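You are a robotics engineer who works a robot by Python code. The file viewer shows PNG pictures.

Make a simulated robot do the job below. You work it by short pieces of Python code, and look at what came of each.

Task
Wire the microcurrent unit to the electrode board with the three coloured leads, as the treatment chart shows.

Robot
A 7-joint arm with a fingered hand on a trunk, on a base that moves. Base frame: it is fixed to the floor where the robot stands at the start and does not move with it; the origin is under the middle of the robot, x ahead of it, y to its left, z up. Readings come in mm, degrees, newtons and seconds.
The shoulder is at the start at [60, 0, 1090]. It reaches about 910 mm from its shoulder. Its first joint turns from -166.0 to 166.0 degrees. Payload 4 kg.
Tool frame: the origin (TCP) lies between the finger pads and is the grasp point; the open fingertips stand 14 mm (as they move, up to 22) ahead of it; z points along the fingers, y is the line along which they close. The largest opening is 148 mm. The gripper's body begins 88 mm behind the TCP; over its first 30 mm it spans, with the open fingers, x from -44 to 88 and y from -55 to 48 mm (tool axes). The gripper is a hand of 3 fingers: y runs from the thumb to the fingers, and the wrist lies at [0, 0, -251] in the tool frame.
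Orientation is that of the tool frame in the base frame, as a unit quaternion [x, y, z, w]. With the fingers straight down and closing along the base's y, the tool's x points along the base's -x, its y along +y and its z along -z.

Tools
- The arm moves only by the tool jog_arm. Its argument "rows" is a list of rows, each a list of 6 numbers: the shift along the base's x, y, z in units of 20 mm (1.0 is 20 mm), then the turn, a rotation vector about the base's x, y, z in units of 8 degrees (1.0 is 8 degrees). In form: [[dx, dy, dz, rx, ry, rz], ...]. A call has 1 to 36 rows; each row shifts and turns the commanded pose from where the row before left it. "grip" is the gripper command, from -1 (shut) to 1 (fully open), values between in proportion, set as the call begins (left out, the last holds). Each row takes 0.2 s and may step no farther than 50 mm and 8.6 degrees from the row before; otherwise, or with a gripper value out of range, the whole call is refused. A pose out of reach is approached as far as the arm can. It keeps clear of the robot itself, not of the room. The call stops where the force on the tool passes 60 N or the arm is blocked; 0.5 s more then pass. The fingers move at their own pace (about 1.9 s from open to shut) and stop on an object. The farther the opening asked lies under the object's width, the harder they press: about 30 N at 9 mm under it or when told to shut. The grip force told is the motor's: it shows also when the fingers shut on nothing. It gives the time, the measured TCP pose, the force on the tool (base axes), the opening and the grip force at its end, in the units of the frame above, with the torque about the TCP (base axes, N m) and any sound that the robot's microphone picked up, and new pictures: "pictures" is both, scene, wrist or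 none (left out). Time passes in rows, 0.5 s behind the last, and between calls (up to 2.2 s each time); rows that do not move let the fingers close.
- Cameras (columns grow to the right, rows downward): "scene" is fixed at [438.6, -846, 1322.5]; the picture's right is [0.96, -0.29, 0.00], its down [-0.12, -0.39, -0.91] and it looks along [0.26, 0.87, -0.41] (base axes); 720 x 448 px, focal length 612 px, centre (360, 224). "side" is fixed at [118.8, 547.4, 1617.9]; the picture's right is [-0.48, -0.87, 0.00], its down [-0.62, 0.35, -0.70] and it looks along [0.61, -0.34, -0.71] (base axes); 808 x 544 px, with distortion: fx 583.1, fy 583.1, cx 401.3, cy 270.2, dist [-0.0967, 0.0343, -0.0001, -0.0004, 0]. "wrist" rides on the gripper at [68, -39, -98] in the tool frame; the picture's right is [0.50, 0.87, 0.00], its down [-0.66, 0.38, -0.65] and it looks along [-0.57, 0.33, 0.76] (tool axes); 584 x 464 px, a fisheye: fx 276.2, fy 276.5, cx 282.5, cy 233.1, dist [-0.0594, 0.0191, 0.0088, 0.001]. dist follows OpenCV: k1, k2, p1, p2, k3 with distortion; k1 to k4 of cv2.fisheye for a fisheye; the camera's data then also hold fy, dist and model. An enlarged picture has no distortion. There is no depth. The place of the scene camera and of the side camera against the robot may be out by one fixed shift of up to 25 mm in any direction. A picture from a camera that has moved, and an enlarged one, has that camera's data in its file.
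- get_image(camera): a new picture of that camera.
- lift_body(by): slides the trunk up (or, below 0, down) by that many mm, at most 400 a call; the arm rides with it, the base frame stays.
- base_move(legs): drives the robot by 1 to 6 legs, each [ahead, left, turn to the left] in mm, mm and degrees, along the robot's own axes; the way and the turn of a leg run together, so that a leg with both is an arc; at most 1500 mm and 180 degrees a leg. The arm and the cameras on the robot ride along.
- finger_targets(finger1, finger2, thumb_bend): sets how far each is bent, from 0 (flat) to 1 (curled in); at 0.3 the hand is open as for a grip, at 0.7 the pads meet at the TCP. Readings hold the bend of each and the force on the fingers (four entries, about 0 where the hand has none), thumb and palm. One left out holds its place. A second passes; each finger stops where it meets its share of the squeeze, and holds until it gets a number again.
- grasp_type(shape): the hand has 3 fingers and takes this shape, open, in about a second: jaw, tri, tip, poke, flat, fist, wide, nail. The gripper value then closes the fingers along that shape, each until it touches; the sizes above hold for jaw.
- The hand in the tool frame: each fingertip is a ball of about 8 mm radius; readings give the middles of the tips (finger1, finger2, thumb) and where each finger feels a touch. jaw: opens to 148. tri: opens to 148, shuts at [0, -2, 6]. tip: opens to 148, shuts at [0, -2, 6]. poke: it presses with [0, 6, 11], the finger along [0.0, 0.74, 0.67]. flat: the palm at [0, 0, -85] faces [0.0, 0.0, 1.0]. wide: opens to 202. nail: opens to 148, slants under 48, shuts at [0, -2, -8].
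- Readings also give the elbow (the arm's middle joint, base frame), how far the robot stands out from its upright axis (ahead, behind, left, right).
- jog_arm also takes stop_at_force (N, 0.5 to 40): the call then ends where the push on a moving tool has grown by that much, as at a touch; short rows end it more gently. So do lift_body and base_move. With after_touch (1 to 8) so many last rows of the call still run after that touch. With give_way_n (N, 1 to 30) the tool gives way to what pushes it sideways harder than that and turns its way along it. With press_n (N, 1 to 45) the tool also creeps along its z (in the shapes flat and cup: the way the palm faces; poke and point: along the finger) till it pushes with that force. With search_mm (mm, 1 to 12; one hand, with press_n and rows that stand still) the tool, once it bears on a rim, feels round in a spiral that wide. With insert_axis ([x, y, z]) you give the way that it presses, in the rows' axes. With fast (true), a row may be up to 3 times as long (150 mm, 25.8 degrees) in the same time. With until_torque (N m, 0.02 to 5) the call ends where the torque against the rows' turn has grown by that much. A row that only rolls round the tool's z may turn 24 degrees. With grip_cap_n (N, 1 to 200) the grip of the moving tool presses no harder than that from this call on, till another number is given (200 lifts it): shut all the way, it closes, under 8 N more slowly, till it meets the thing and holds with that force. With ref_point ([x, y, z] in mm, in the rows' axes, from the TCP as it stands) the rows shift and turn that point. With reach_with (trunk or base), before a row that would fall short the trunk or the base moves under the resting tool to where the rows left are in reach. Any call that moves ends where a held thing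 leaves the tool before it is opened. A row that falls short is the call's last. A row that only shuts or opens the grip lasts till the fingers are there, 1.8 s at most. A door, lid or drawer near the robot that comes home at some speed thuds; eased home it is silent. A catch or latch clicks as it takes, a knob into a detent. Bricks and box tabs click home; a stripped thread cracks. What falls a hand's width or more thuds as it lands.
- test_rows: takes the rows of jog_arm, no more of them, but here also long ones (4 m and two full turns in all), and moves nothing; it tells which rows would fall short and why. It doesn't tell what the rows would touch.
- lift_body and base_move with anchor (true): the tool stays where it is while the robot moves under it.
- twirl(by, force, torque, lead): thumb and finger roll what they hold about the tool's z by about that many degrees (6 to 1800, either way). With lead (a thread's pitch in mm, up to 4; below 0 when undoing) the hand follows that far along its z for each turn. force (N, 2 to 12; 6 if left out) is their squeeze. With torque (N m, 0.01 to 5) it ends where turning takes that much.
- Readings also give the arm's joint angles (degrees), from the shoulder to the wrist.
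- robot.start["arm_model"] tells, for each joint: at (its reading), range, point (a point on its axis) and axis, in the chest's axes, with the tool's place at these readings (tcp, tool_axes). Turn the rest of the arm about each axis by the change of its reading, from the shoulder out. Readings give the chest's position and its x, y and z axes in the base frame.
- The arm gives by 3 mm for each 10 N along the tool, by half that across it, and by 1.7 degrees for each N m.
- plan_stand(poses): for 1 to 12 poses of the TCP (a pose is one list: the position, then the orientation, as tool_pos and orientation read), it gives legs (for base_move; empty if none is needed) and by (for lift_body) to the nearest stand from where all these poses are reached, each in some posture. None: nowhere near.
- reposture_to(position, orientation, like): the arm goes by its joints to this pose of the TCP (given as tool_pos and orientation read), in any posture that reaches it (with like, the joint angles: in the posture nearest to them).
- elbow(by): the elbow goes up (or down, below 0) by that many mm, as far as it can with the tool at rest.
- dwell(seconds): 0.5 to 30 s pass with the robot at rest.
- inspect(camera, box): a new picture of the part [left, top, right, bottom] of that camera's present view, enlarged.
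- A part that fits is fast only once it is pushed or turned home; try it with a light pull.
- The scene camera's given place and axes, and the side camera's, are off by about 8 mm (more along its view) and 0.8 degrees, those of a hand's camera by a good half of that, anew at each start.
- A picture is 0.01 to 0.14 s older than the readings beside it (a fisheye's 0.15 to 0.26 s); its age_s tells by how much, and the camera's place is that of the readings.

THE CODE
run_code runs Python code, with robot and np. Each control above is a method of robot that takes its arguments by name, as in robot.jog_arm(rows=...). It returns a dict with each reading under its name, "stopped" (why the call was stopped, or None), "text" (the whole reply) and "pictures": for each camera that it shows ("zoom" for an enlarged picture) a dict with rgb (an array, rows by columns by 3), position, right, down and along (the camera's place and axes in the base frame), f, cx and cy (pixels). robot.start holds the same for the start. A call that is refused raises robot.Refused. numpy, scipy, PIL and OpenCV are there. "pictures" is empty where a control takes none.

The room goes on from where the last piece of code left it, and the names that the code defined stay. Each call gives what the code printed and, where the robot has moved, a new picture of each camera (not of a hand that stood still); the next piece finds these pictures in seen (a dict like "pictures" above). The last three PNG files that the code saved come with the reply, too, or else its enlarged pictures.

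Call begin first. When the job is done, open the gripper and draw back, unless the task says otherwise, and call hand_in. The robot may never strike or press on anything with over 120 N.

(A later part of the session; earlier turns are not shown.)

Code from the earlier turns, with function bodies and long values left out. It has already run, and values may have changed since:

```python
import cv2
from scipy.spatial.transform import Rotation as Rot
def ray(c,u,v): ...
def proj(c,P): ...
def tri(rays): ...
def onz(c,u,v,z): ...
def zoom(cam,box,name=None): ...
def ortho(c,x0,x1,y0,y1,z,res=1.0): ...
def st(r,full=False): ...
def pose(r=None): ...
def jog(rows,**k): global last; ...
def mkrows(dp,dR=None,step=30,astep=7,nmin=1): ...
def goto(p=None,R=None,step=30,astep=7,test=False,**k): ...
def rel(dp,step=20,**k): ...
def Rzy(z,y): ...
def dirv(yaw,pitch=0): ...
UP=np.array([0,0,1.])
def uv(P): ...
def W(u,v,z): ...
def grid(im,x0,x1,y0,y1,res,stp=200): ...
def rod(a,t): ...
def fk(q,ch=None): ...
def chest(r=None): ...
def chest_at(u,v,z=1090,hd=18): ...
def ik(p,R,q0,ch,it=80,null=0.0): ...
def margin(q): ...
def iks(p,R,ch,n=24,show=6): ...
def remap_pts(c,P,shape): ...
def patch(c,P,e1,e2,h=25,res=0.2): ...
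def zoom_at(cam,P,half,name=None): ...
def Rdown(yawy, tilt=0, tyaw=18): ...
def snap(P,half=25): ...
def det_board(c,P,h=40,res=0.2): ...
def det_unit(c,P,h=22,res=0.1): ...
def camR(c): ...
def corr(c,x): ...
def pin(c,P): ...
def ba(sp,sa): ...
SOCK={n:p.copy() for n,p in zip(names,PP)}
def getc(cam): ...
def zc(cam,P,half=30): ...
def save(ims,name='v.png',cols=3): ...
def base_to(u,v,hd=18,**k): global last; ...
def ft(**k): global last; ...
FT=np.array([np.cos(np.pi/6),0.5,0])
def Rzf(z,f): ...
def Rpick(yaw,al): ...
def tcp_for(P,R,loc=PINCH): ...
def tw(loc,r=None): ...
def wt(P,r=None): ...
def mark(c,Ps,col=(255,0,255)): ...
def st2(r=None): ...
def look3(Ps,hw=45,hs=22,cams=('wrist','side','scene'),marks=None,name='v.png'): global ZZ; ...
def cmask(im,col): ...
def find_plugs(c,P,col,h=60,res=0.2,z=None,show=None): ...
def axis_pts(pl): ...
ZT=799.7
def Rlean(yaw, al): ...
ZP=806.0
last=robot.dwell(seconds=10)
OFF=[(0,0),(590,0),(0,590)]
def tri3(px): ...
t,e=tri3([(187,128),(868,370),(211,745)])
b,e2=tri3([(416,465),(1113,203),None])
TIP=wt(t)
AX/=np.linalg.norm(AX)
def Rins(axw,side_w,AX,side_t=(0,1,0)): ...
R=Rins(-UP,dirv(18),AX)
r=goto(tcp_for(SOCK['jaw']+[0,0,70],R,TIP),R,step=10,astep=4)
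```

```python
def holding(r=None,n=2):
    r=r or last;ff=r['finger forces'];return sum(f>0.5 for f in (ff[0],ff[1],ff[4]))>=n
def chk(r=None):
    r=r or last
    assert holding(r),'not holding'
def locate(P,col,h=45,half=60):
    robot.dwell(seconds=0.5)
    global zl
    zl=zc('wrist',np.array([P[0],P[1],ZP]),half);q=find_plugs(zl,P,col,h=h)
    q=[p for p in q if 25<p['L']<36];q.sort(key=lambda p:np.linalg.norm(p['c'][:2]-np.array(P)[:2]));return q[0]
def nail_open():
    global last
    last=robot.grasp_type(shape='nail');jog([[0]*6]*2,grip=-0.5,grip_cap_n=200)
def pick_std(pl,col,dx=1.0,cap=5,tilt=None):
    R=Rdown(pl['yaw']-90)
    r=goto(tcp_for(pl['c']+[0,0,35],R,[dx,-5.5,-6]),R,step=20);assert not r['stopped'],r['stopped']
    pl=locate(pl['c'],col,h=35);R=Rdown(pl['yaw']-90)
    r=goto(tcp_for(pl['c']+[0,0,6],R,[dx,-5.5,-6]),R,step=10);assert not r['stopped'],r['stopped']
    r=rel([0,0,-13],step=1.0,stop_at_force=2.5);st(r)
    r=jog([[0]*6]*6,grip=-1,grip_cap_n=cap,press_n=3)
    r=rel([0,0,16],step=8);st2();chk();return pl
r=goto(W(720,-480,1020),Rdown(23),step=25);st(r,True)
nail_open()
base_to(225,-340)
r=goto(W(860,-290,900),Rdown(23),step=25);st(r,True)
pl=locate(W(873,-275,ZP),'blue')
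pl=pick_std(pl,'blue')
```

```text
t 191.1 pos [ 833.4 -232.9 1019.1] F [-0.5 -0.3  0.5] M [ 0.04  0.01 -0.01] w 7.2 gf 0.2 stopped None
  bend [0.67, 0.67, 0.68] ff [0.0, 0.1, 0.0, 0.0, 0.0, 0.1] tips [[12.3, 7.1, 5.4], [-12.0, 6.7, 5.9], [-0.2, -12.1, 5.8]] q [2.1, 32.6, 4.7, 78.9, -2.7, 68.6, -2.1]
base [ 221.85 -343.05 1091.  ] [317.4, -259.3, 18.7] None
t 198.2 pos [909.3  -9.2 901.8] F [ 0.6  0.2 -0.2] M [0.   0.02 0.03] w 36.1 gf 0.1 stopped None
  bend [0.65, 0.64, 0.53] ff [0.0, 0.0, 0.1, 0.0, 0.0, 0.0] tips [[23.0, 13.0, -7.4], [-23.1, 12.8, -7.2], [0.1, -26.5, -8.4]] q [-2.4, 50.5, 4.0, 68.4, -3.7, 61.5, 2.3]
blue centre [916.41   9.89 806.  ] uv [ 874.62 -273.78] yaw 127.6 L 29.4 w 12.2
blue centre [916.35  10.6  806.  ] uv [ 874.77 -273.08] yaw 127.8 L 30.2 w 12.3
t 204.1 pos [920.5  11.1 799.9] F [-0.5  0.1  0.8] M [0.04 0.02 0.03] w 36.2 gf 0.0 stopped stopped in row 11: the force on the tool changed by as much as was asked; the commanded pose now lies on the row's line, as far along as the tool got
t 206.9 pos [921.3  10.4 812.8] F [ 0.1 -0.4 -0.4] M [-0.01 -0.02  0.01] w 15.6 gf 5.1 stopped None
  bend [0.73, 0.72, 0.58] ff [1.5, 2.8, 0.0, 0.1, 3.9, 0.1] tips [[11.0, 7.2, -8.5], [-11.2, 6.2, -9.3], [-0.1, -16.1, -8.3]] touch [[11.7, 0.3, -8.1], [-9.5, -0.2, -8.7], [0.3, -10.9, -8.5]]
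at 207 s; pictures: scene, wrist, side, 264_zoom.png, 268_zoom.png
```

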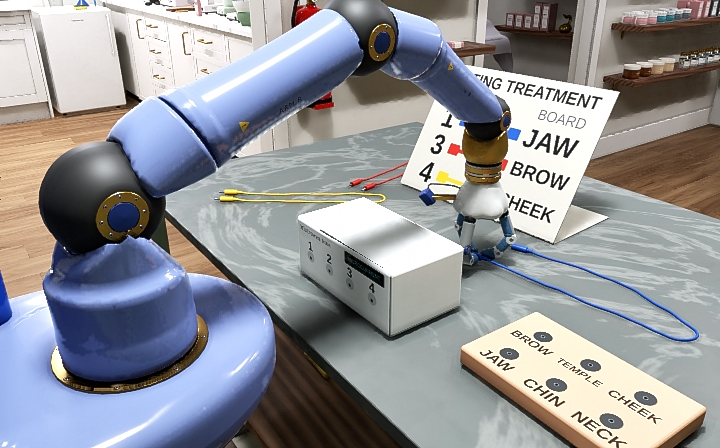

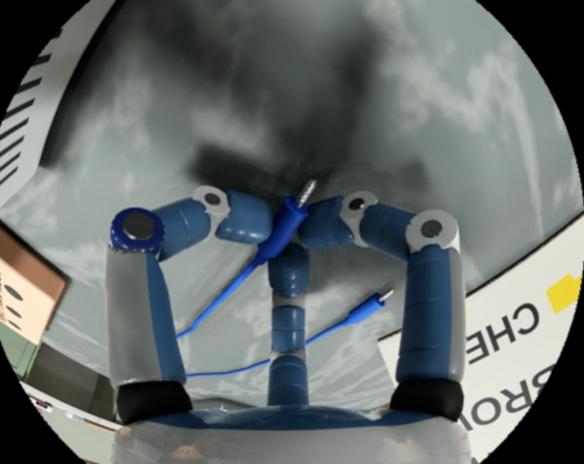

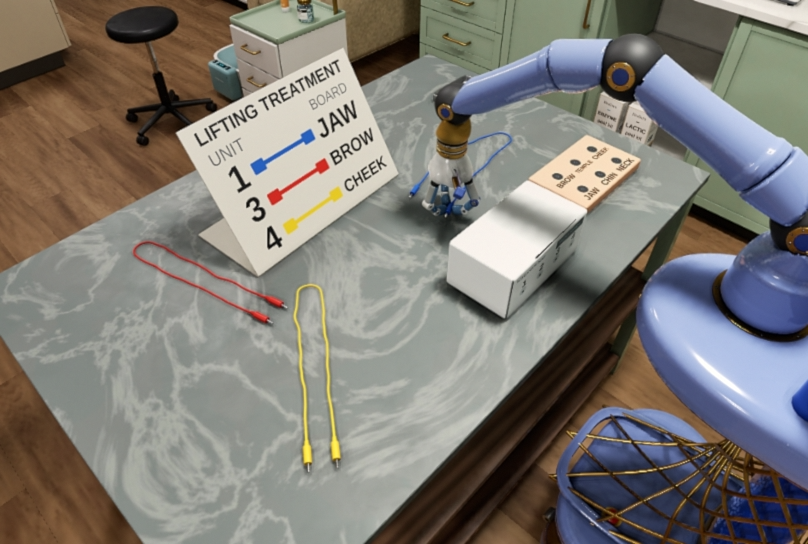

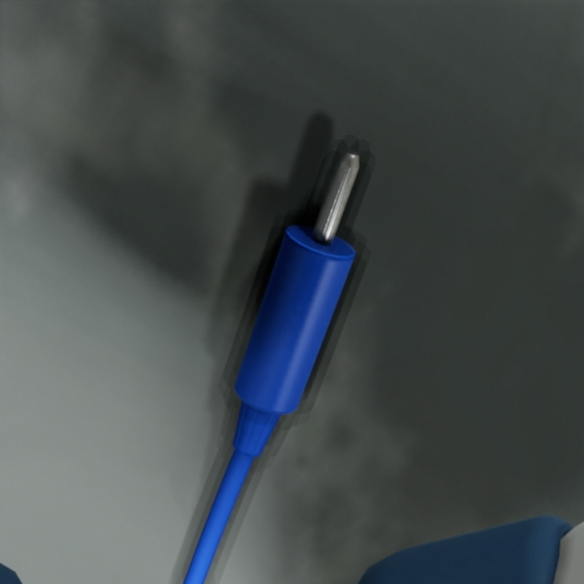

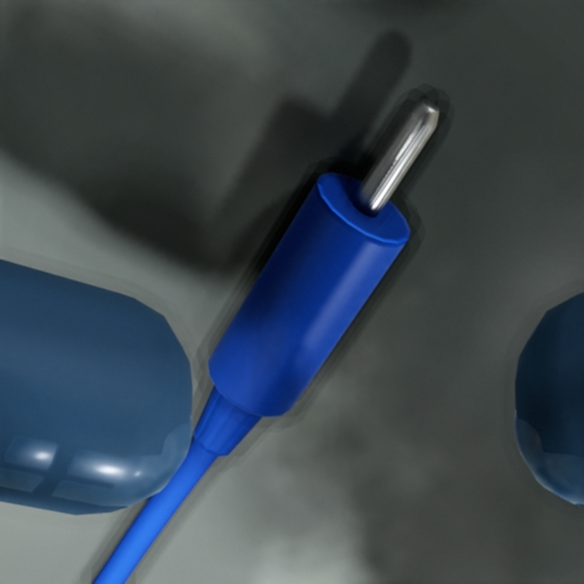

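```python
GP=np.array([0,-4,-8.5])
G0=tw(GP);yf=pl['yaw']-30
R=Rpick(yf,50)
r=goto(tcp_for([G0[0],G0[1],ZT+38],R,GP),R,step=6,astep=3);st2();chk()
r=rel([0,0,-14],step=2,stop_at_force=3);st2();chk();print(tw(GP))
a=zc('wrist',tw(GP),70)
r=rel([0,0,-6],step=1,stop_at_force=4);st2();chk();print(tw(GP))
look3(tw(np.array([[28,-5,0],[-25,-5,-15]])),hw=30,hs=12);
```

```text
t 210.2 pos [918.6  17.8 833.2] F [-0.9  0.1  0.5] M [-0.04  0.02 -0.01] w 15.6 gf 3.9 stopped None
  bend [0.72, 0.72, 0.58] ff [1.4, 2.4, 0.0, 0.0, 3.8, 0.1] tips [[12.1, 7.0, -9.1], [-11.9, 6.8, -8.6], [-0.1, -16.1, -8.3]] touch [[11.8, -0.4, -8.6], [-9.6, 1.3, -7.8], [0.4, -11.6, -8.4]]
t 211.9 pos [921.2  17.7 819.2] F [ 0.9 -0.1  0.1] M [ 0.01 -0.01 -0.01] w 15.6 gf 3.6 stopped None
  bend [0.72, 0.72, 0.58] ff [1.2, 2.6, 0.1, 0.0, 3.8, 0.0] tips [[12.1, 7.0, -9.1], [-11.9, 6.8, -8.6], [0.1, -17.1, -9.4]] touch [[12.3, 0.3, -8.3], [-10.2, 0.6, -7.7], [0.1, -11.5, -7.8]]
[918.74  10.3  824.43]
t 213.5 pos [919.2  17.3 812.3] F [-0.8  1.1  0.5] M [-0.05  0.    0.  ] w 15.7 gf 3.3 stopped None
  bend [0.72, 0.72, 0.58] ff [1.2, 2.4, 0.0, 0.0, 3.8, 0.0] tips [[12.1, 7.0, -9.1], [-11.9, 6.8, -8.6], [0.1, -17.1, -9.4]] touch [[12.1, -0.1, -6.7], [-10.2, 1.1, -7.5], [0.7, -10.8, -7.8]]
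[916.74   9.9  817.53]
at 214 s; pictures: scene, wrist, side, v.png
```

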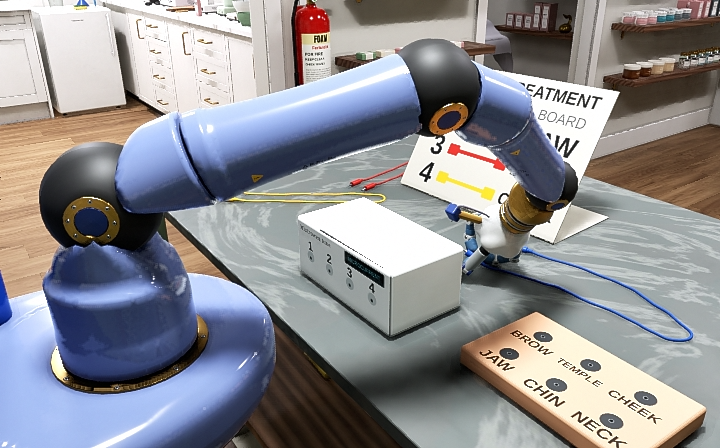

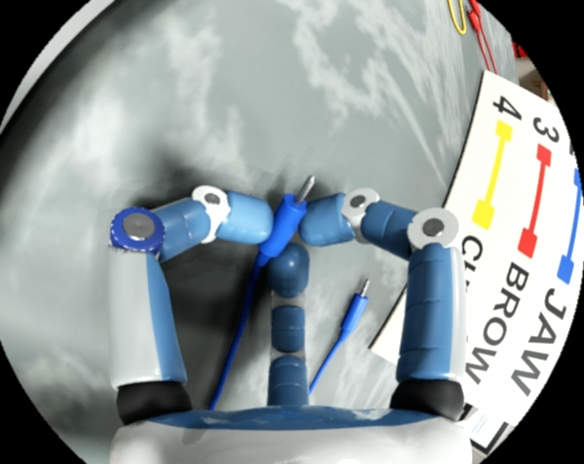

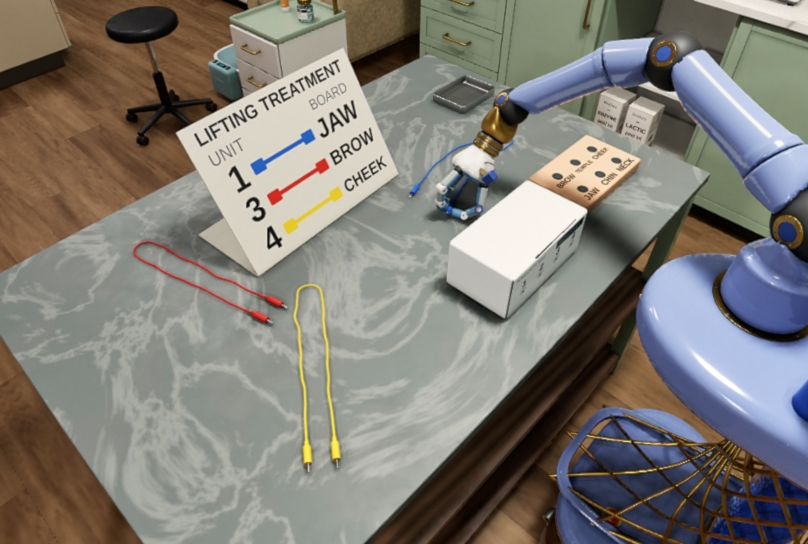

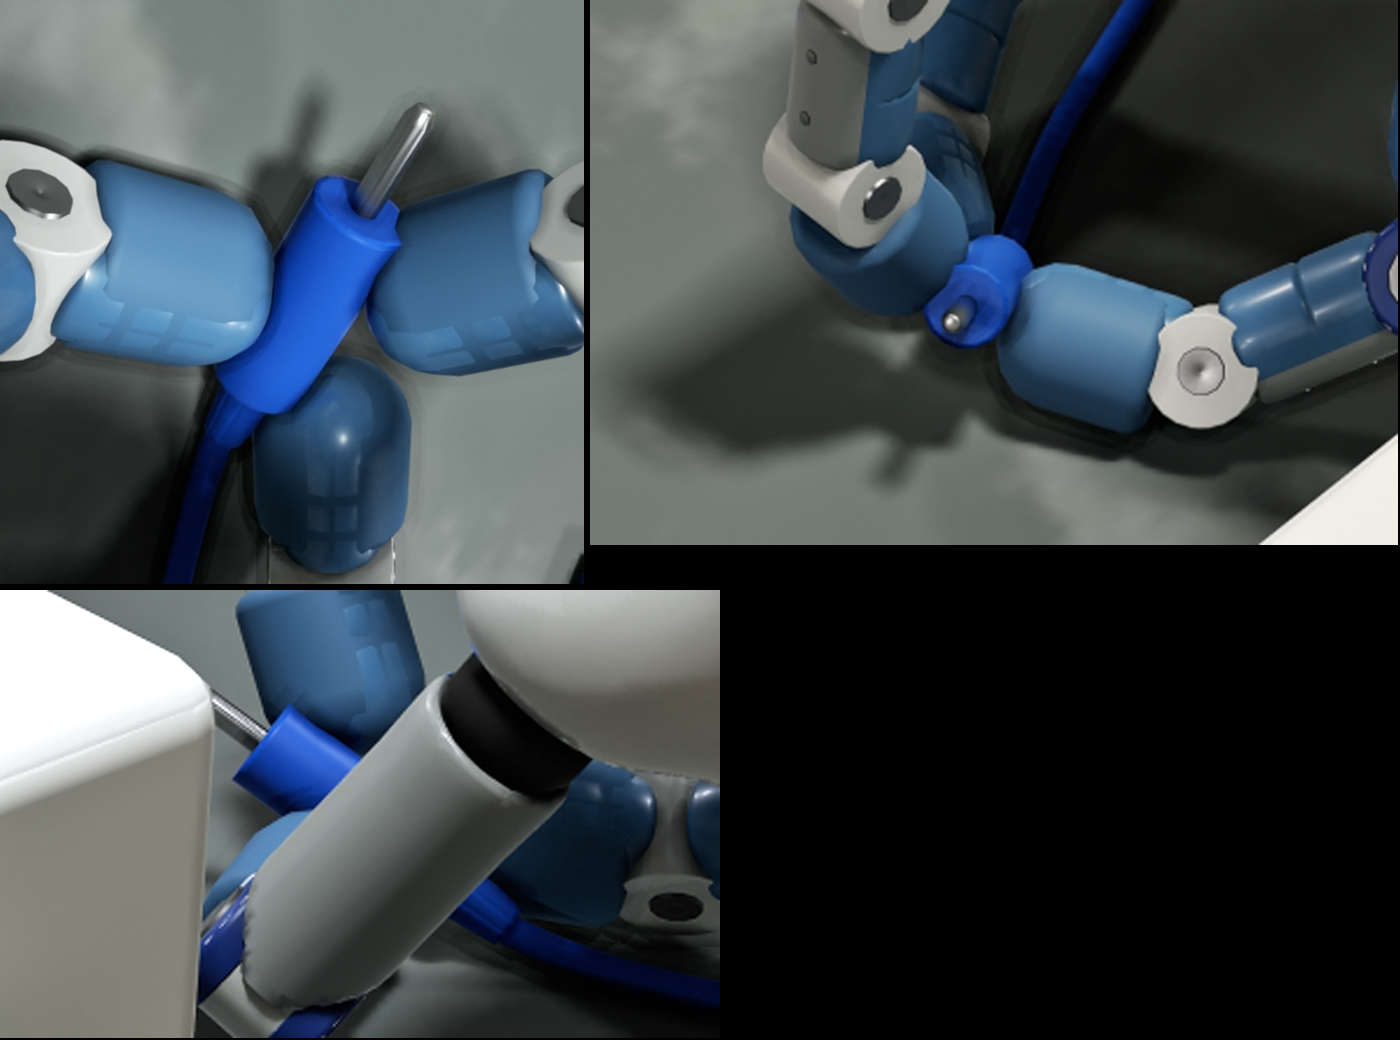

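```python
r=rel([0,0,-9],step=0.7,stop_at_force=3.5);st2();chk();print(tw(GP))
look3(tw(np.array([[28,-5,0],[-25,-5,-15]])),hw=30,hs=12);
```

```text
t 216.1 pos [918.8  18.5 809.5] F [-0.5  0.7  1.8] M [-0.08  0.02  0.  ] w 15.3 gf 4.9 stopped stopped in row 10: the force on the tool changed by as much as was asked; the commanded pose now lies on the row's line, as far along as the tool got
  bend [0.73, 0.72, 0.58] ff [1.8, 4.0, 0.0, 0.0, 6.3, 0.0] tips [[10.8, 6.4, -9.5], [-10.1, 6.8, -9.0], [0.1, -17.1, -9.4]] touch [[9.4, -0.1, -3.8], [-9.2, 1.3, -7.5], [0.1, -11.1, -6.9]]
[916.36  11.1  814.75]
at 216 s; pictures: scene, wrist, side, v.png
```

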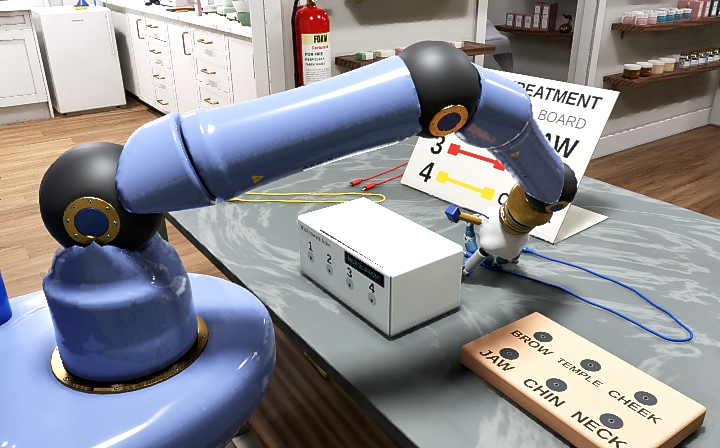

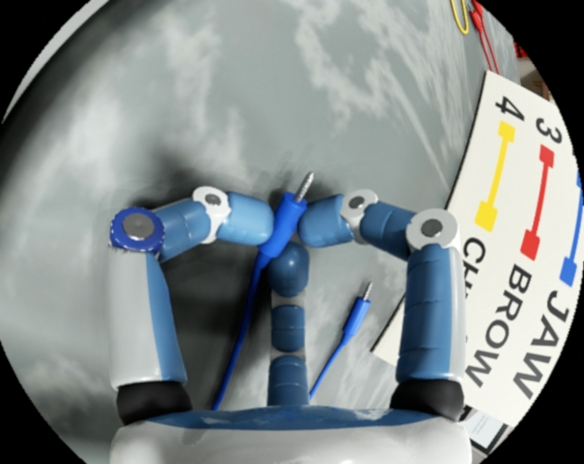

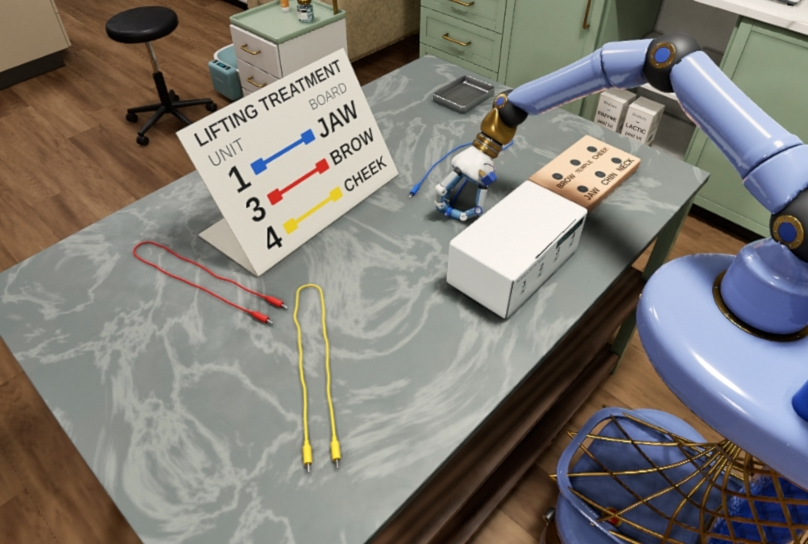

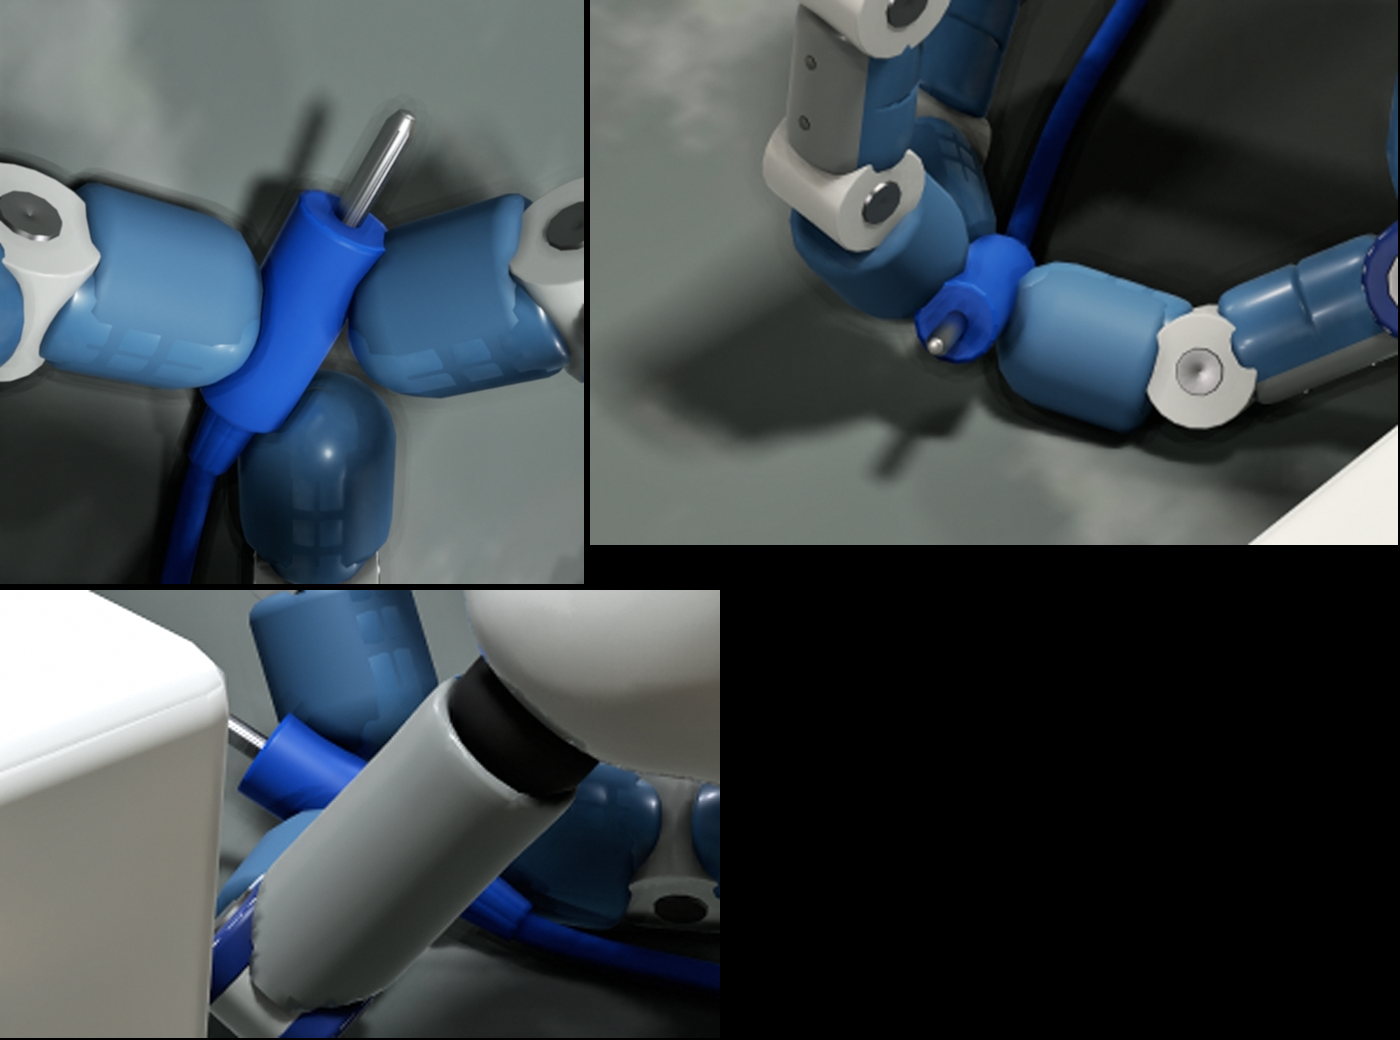

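```python
for k in range(3):
    r=rel([0,0,-2],step=0.7,stop_at_force=5);st2();print(tw(GP))
    if r['stopped']: break
r=rel([0,0,10],step=2);st2()
look3(tw(np.array([[28,-5,0],[-25,-5,-15]])),hw=30,hs=12);
```

```text
t 216.8 pos [918.6  18.4 809.1] F [-0.8  0.8  6.9] M [-0.15  0.11 -0.01] w 15.4 gf 5.6 stopped None
  bend [0.73, 0.72, 0.58] ff [1.8, 4.8, 0.1, 0.1, 10.4, 0.0] tips [[11.2, 6.9, -9.1], [-10.1, 6.8, -9.0], [-0.3, -16.0, -9.0]] touch [[10.4, -0.7, -3.5], [-9.8, 0.4, -8.4], [0.4, -10.5, -8.5]]
[916.15  11.   814.35]
t 218.2 pos [921.6  17.  809.3] F [-0.4 -0.1  1.9] M [-0.09 -0.01 -0.01] w 15.8 gf 5.3 stopped stopped in row 3: the force on the tool changed by as much as was asked; the commanded pose now lies on the row's line, as far along as the tool got
  bend [0.73, 0.73, 0.58] ff [1.9, 4.0, 0.1, 0.0, 6.4, 0.0] tips [[10.6, 6.0, -9.2], [-10.1, 6.8, -9.0], [0.3, -17.2, -9.4]] touch [[10.2, 0.0, -3.8], [-10.5, 1.1, -9.0], [-0.2, -10.3, -7.8]]
[919.14   9.65 814.6 ]
t 219.5 pos [919.5  17.7 817.8] F [-0.7 -0.2 -0.3] M [-0.01 -0.01 -0.03] w 15.2 gf 3.4 stopped None
  bend [0.72, 0.72, 0.58] ff [1.3, 2.4, 0.1, 0.0, 3.7, 0.1] tips [[11.8, 6.9, -10.0], [-11.2, 7.0, -7.6], [0.3, -17.2, -9.4]] touch [[10.1, 0.6, -3.6], [-10.0, 0.6, -8.0], [0.7, -11.8, -7.3]]
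at 220 s; pictures: scene, wrist, side, v.png
```

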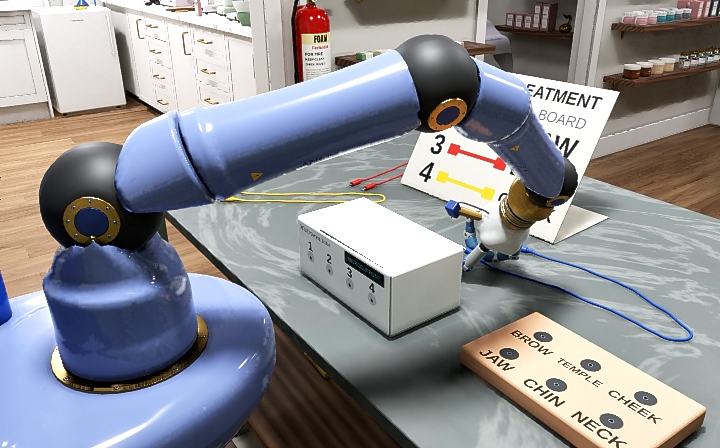

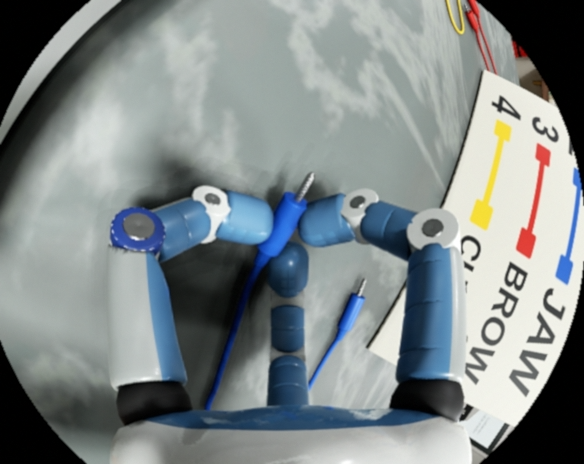

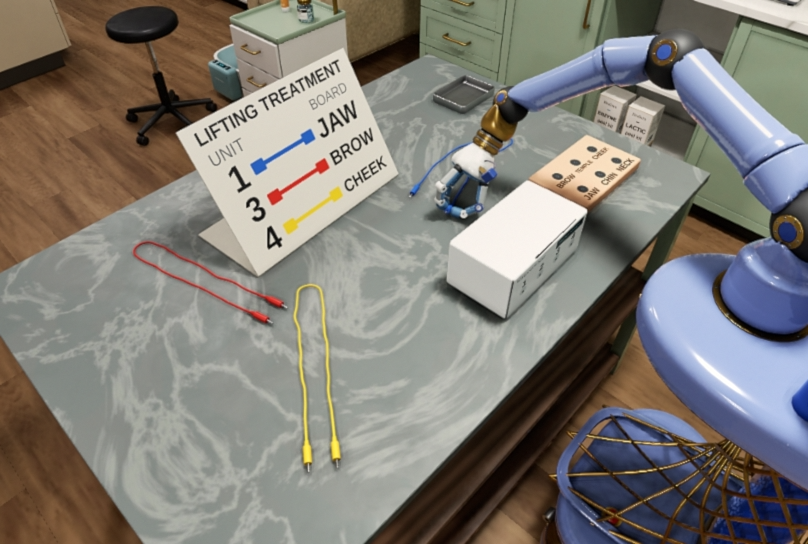

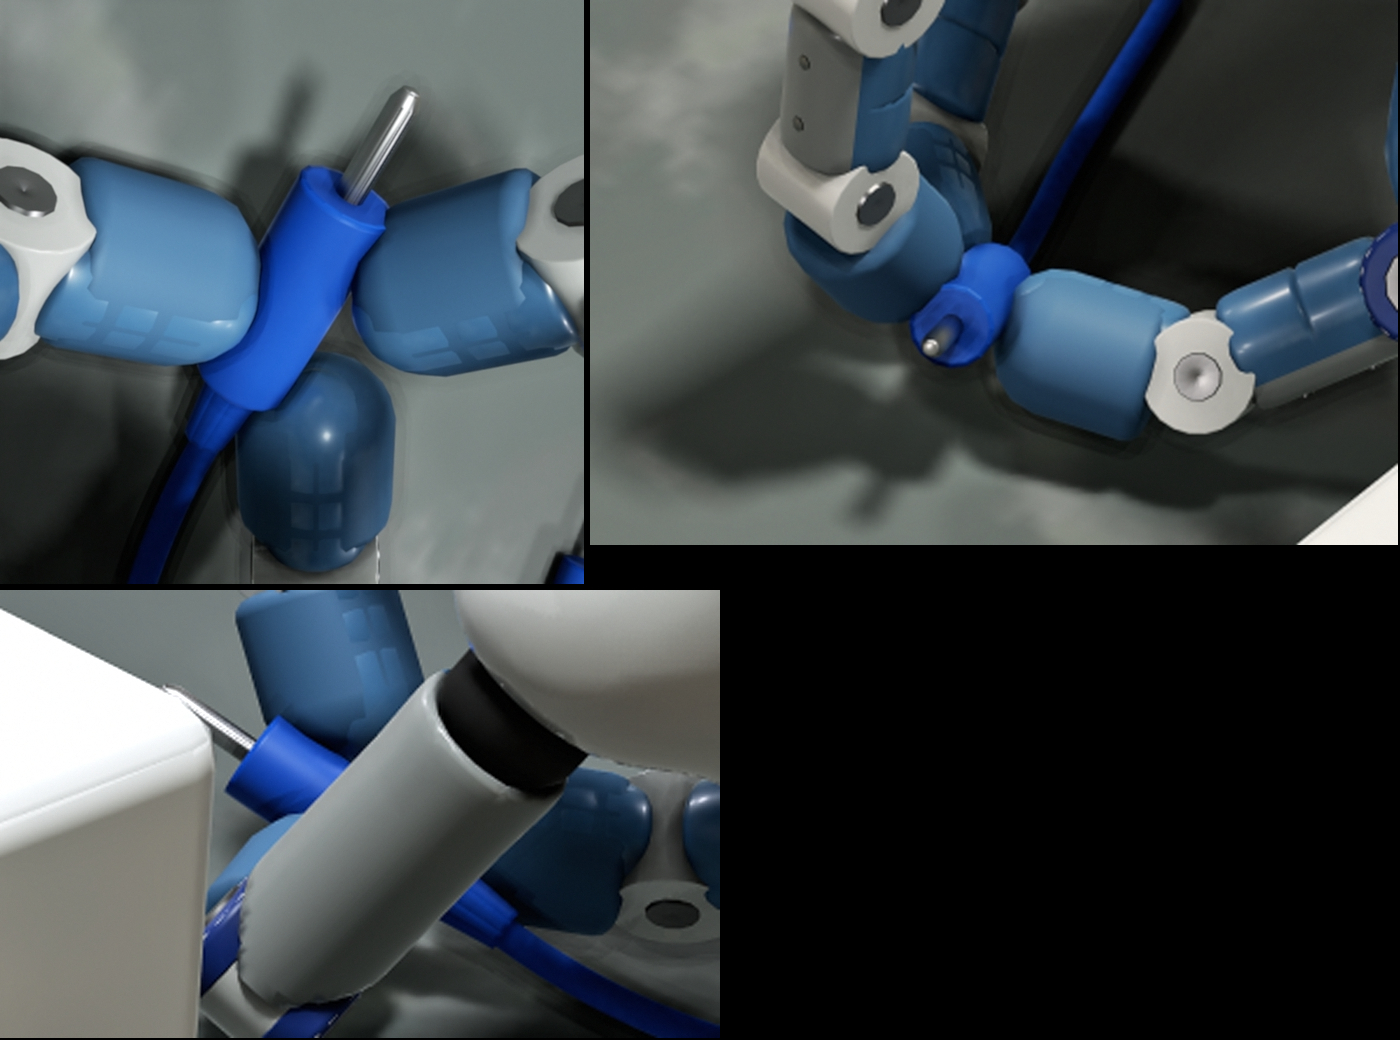

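```python
G0=tw(GP)
R=Rdown(108-90)
r=goto(tcp_for(W(868,-262,826),R,GP),R,step=6,astep=3);st2()
r=rel([0,0,-20],step=1.0,stop_at_force=2);st2()
r=jog([[0]*6]*3,grip=-0.5)
r=rel([0,0,40],step=10)
pl=locate(W(868,-262,ZP),'blue')
NP=-7.5*FT+np.array([0,0,-8.5])
al=55
R=Rpick(pl['yaw'],al);Pp=pl['tip']-35*dirv(pl['yaw']);Pp[2]=ZT+8
iks(tcp_for(Pp,R,NP),R,chest(),n=6)
r=jog([[0]*6]*2,grip=-0.6,grip_cap_n=200);st2()
r=goto(tcp_for(Pp+[0,0,30],R,NP),R,step=15,astep=5);st(r,True)
pl=locate(pl['c'],'blue',h=35)
```

```text
t 223.0 pos [910.6  20.  817.2] F [ 0.2 -0.2  0.1] M [ 0.02 -0.01  0.01] w 15.9 gf 3.5 stopped None
  bend [0.72, 0.72, 0.58] ff [1.4, 2.3, 0.0, 0.0, 3.6, 0.0] tips [[11.8, 6.9, -10.0], [-12.0, 6.5, -9.1], [0.3, -17.2, -9.4]] touch [[9.6, 0.4, -3.7], [-10.0, 1.4, -7.9], [0.1, -10.9, -6.5]]
t 227.3 pos [911.   20.8 802. ] F [0.4 0.6 0.5] M [-0.01 -0.01  0.02] w 15.8 gf 3.8 stopped stopped in row 19: the force on the tool changed by as much as was asked; the commanded pose now lies on the row's line, as far along as the tool got
  bend [0.72, 0.72, 0.58] ff [2.0, 2.9, 0.0, 0.0, 3.9, 0.0] tips [[11.8, 6.9, -10.0], [-12.0, 6.5, -9.1], [0.6, -16.1, -8.5]] touch [[11.3, -0.4, -6.0], [-9.9, 1.2, -8.2], [0.0, -10.5, -6.7]]
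blue centre [906.5   22.93 806.  ] uv [ 869.22 -258.32] yaw 114.9 L 30.2 w 11.9
   [  8.  69.   4.  58.  34.  65. -60.] margin 49.0 elbow uv [ 607. -380. 1177.]
   [ 21.  74.  34.  58.   2.  61. -45.] margin 44.0 elbow uv [ 599. -441. 1157.]
t 231.9 pos [910.9  20.6 842.2] F [0.3 0.7 0.8] M [-0.02  0.    0.04] w 28.4 gf 0.1 stopped None
  bend [0.68, 0.67, 0.55] ff [0.0, 0.0, 0.0, 0.0, 0.0, 0.0] tips [[18.5, 10.8, -7.8], [-18.0, 11.6, -8.9], [-0.1, -22.7, -7.5]] touch None
t 234.6 pos [905.2  26.2 834.5] F [-0.9 -0.5  1. ] M [ 0.    0.   -0.02] w 28.6 gf 0.1 stopped None
  bend [0.67, 0.67, 0.55] ff [0.0, 0.0, 0.0, 0.0, 0.0, 0.0] tips [[20.5, 10.9, -8.6], [-20.3, 11.2, -7.8], [-0.1, -22.7, -7.5]] q [19.4, 68.6, 28.6, 60.0, 8.4, 62.6, -46.8]
Traceback (most recent call last):
  File "code36", line 15, in <module>
    pl=locate(pl['c'],'blue',h=35)
  File "code32", line 11, in locate
    q=[p for p in q if 25<p['L']<36];q.sort(key=lambda p:np.linalg.norm(p['c'][:2]-np.array(P)[:2]));return q[0]
                                                                                                            ~^^^
IndexError: list index out of range
at 235 s; pictures: scene, wrist, side, 304_zoom.png, 309_zoom.png
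```

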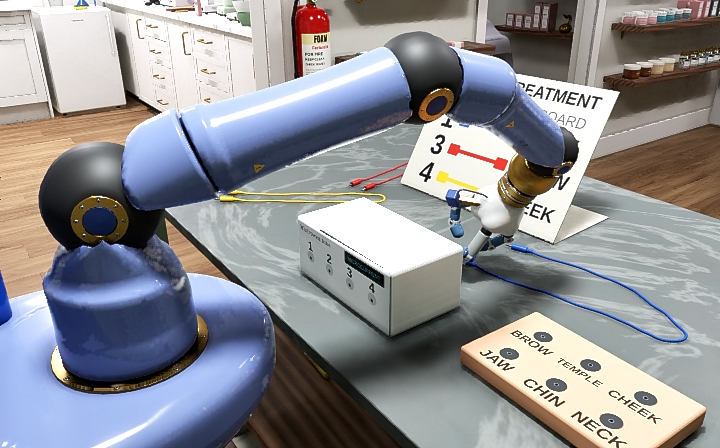

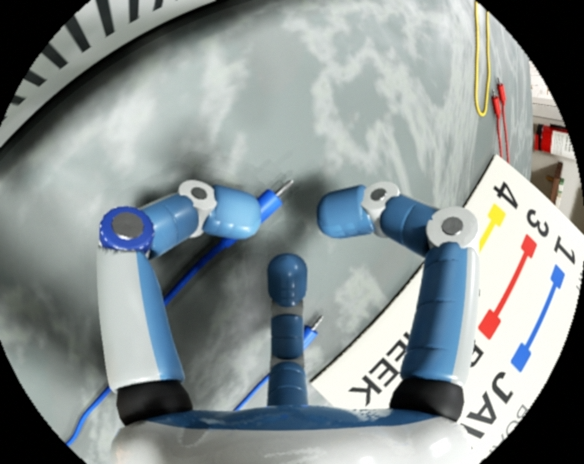

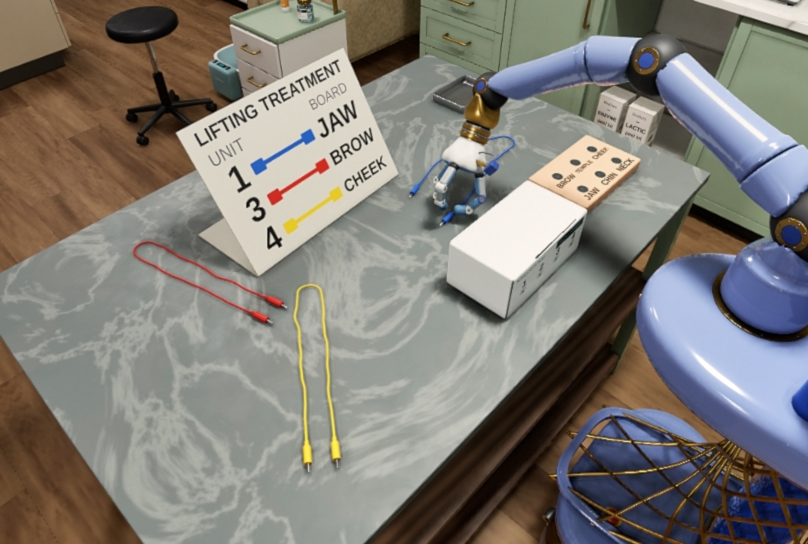

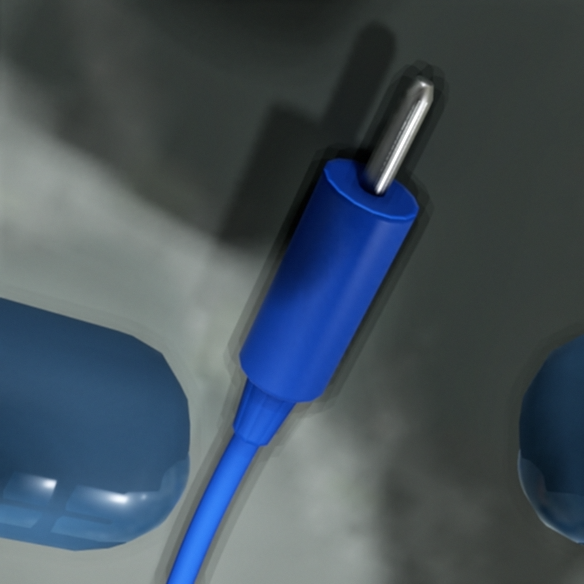

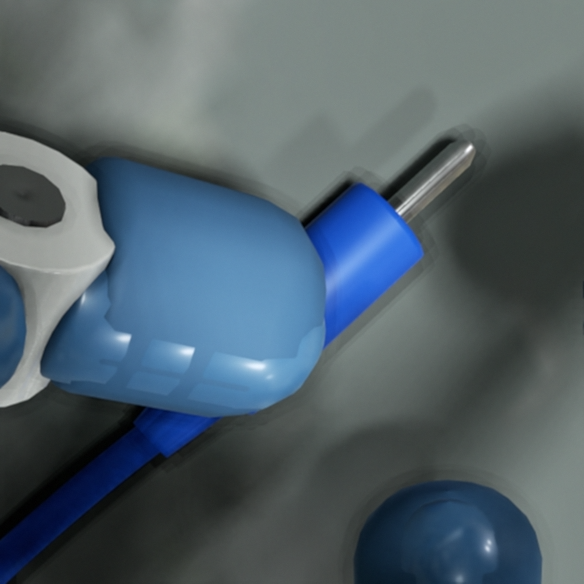

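```python
r=goto(tcp_for(Pp+[0,0,10],R,NP),R,step=10)
r=rel([0,0,-14],step=1.0,stop_at_force=2.5);st2();print(tw(np.array(last['fingertips'])))
r=jog([[0]*6]*3,grip=-0.72);st2()
r=rel([0,0,-6],step=0.7,stop_at_force=2.5);st2();print(tw(np.array(last['fingertips'])))
r=jog([[0]*6]*8,grip=-1,grip_cap_n=4,press_n=4,insert_axis=[0,0,-1]);st2()
r=rel([0,0,12],step=3);st2()
look3(tw(np.array([NP+30*FT+[0,0,18],NP-15*FT-[0,0,10]])),hw=30,hs=12);
```

```text
t 237.9 pos [903.5  25.5 810.2] F [-0.6  0.2  1.2] M [-0.03  0.03  0.  ] w 28.8 gf 0.1 stopped stopped in row 8: the force on the tool changed by as much as was asked; the commanded pose now lies on the row's line, as far along as the tool got
  bend [0.67, 0.67, 0.55] ff [0.0, 0.0, 0.0, 0.0, 1.8, 0.0] tips [[20.5, 10.9, -8.6], [-20.3, 11.2, -7.8], [-0.1, -22.7, -7.5]] touch [None, None, [-4.7, -45.6, -6.6]]
[[896.9   38.02 830.52]
 [927.5   20.78 809.73]
 [891.37   4.9  809.85]]
t 239.3 pos [904.1  27.  808.2] F [-0.6 -0.9  0.6] M [ 0.02  0.   -0.02] w 20.8 gf 0.0 stopped None
  bend [0.7, 0.7, 0.57] ff [0.1, 0.0, 0.0, 0.0, 0.0, 0.0] tips [[16.3, 9.5, -7.5], [-15.6, 9.3, -8.8], [0.2, -18.5, -8.4]] touch None
t 240.6 pos [904.1  26.9 807.8] F [ 0.7 -0.3  2. ] M [-0.05  0.   -0.01] w 21.1 gf 0.1 stopped stopped in row 4: the force on the tool changed by as much as was asked; the commanded pose now lies on the row's line, as far along as the tool got
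  bend [0.7, 0.7, 0.58] ff [0.1, 0.4, 0.0, 0.1, 0.7, 0.1] tips [[16.3, 9.5, -7.5], [-15.6, 9.3, -8.8], [0.5, -18.3, -8.2]] touch [None, [-39.0, 17.0, -7.3], [-4.0, -42.0, -7.3]]
[[899.52  37.12 824.73]
 [923.64  22.33 809.94]
 [894.4    9.43 809.57]]
t 243.0 pos [904.3  26.1 808. ] F [-1.   0.   3.8] M [ 0.02  0.02 -0.01] w 8.6 gf 2.8 stopped None
  bend [0.75, 0.72, 0.61] ff [4.2, 5.3, 0.0, 0.0, 6.3, 0.0] tips [[8.5, 3.8, -9.9], [-10.7, 8.3, -7.8], [1.2, -14.0, -7.5]] touch [[3.7, 0.9, -3.1], [-9.0, 0.8, -2.4], [-4.0, -7.9, -1.7]]
t 244.1 pos [903.6  26.4 817.4] F [ 0.8  0.5 -0.5] M [ 0.01 -0.02  0.  ] w 9.5 gf 2.5 stopped None
  bend [0.74, 0.72, 0.6] ff [0.9, 4.4, 0.0, 0.0, 5.3, 0.1] tips [[8.8, 5.2, -9.5], [-10.7, 6.6, -8.1], [0.1, -14.0, -7.7]] touch [[4.6, 1.6, -2.7], [-9.1, 2.0, -2.4], [-4.3, -8.5, -2.1]]
at 244 s; pictures: scene, wrist, side, v.png
```

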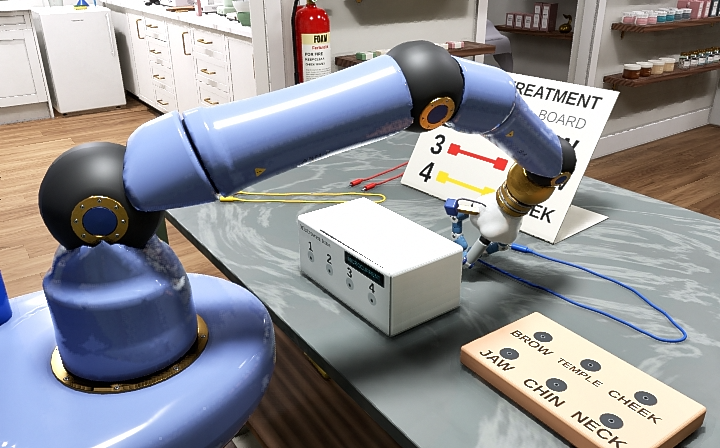

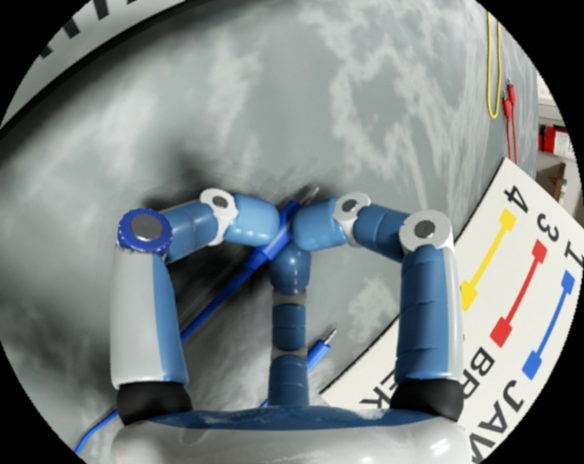

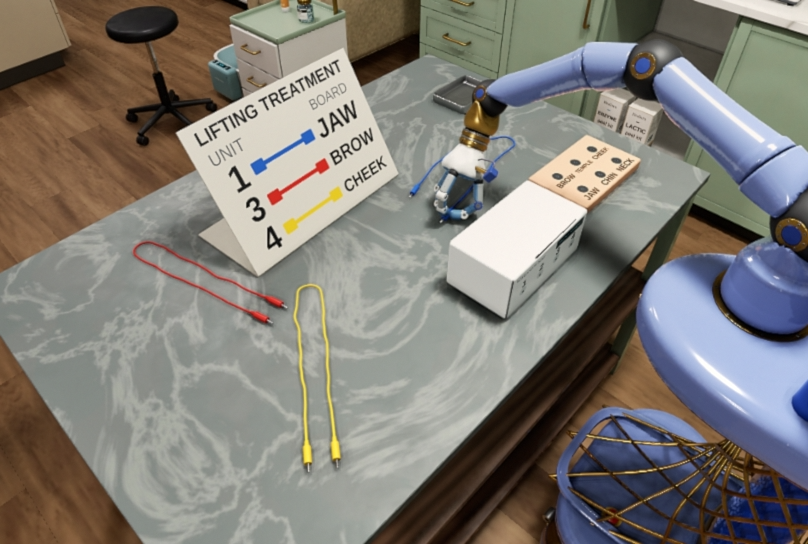

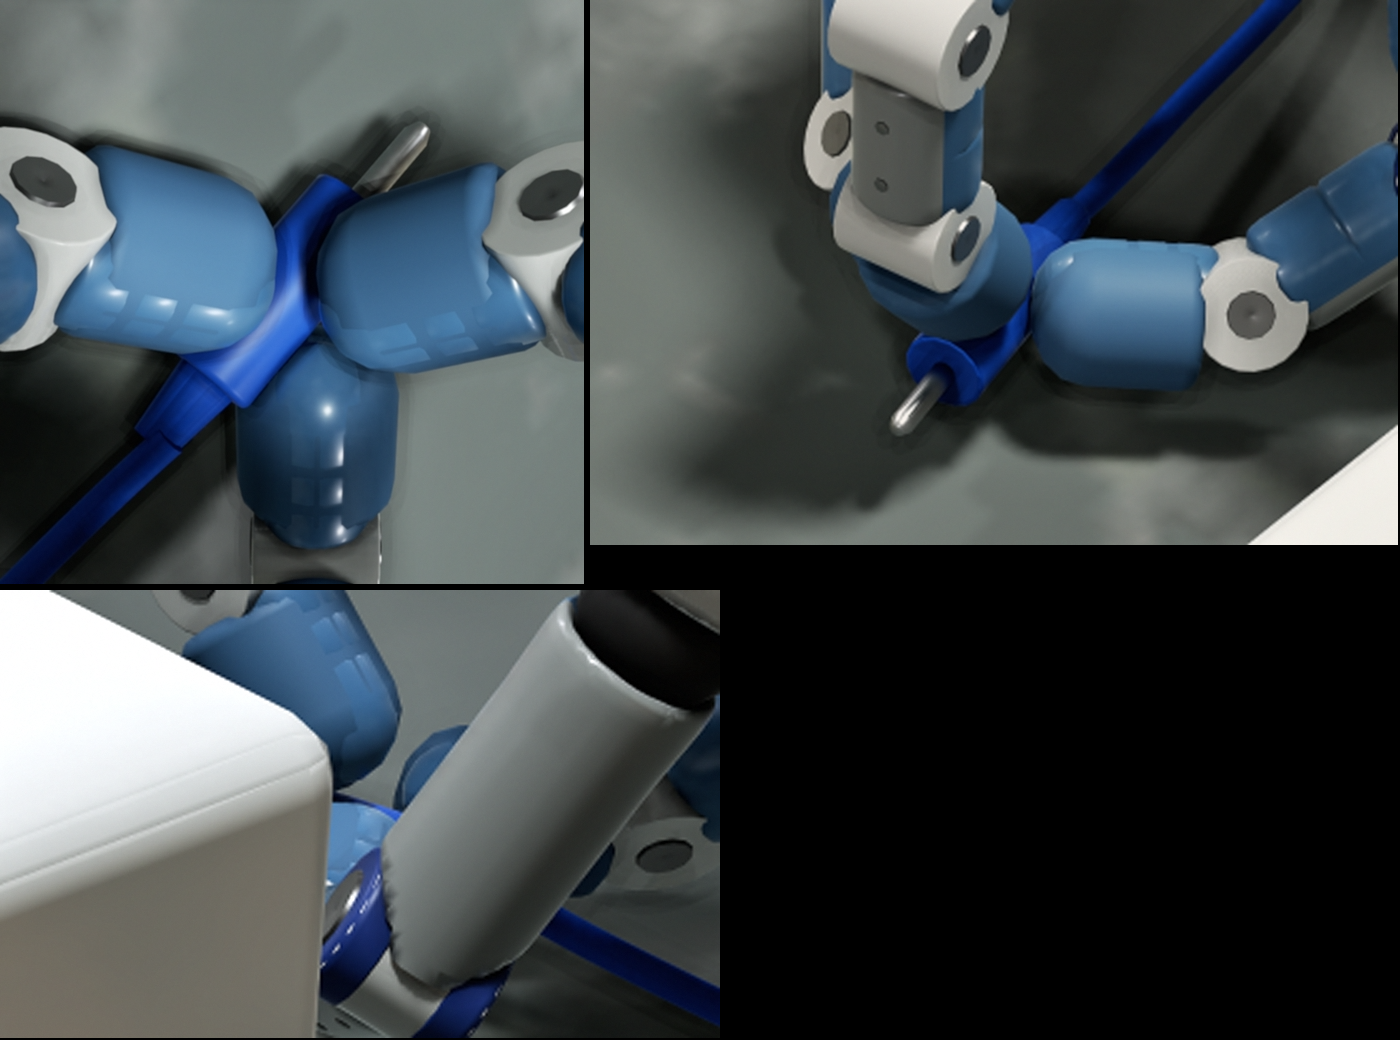

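```python
ims=[zc('wrist',tw(NP+[0,0,8]),62)]
for cap in [7,10,15]:
    r=jog([[0]*6]*5,grip=-1,grip_cap_n=cap);st2();ims.append(zc('wrist',tw(NP+[0,0,8]),62))
    if not holding(): break
ims+= [zc('side',tw(NP+[0,0,8]),25)]
save([cv2.resize(i['rgb'],None,fx=0.75,fy=0.75) for i in ims])
```

```text
t 245.2 pos [903.8  26.5 817.2] F [-0.4  0.   0.2] M [0.01 0.01 0.  ] w 9.0 gf 4.7 stopped None
  bend [0.74, 0.72, 0.6] ff [2.0, 6.3, 0.0, 0.1, 6.8, 0.0] tips [[8.8, 5.2, -9.5], [-10.7, 6.6, -8.1], [0.1, -14.0, -7.7]] touch [[5.0, 0.6, -1.6], [-9.6, 1.4, -1.9], [-3.9, -8.7, -1.9]]
t 246.3 pos [903.8  26.5 817.2] F [0.  0.6 0.4] M [ 0.01  0.01 -0.02] w 8.5 gf 6.6 stopped None
  bend [0.74, 0.72, 0.6] ff [3.0, 8.8, 0.0, 0.0, 9.3, 0.0] tips [[8.5, 4.1, -8.3], [-10.7, 6.6, -8.1], [0.1, -14.0, -7.7]] touch [[3.1, 1.0, -1.5], [-8.6, 1.3, -2.4], [-4.0, -9.1, -1.6]]
t 247.4 pos [903.8  26.5 817.2] F [-0.3  0.3  0.1] M [ 0.   -0.02  0.01] w 8.2 gf 10.3 stopped None
  bend [0.74, 0.72, 0.6] ff [5.1, 11.9, 0.1, 0.0, 12.9, 0.0] tips [[8.5, 4.1, -8.3], [-10.0, 6.5, -8.2], [0.1, -14.0, -7.7]] touch [[2.2, 1.0, -1.4], [-8.6, 1.0, -2.5], [-3.5, -9.0, -1.9]]
at 247 s; pictures: scene, wrist, side, v.png
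```

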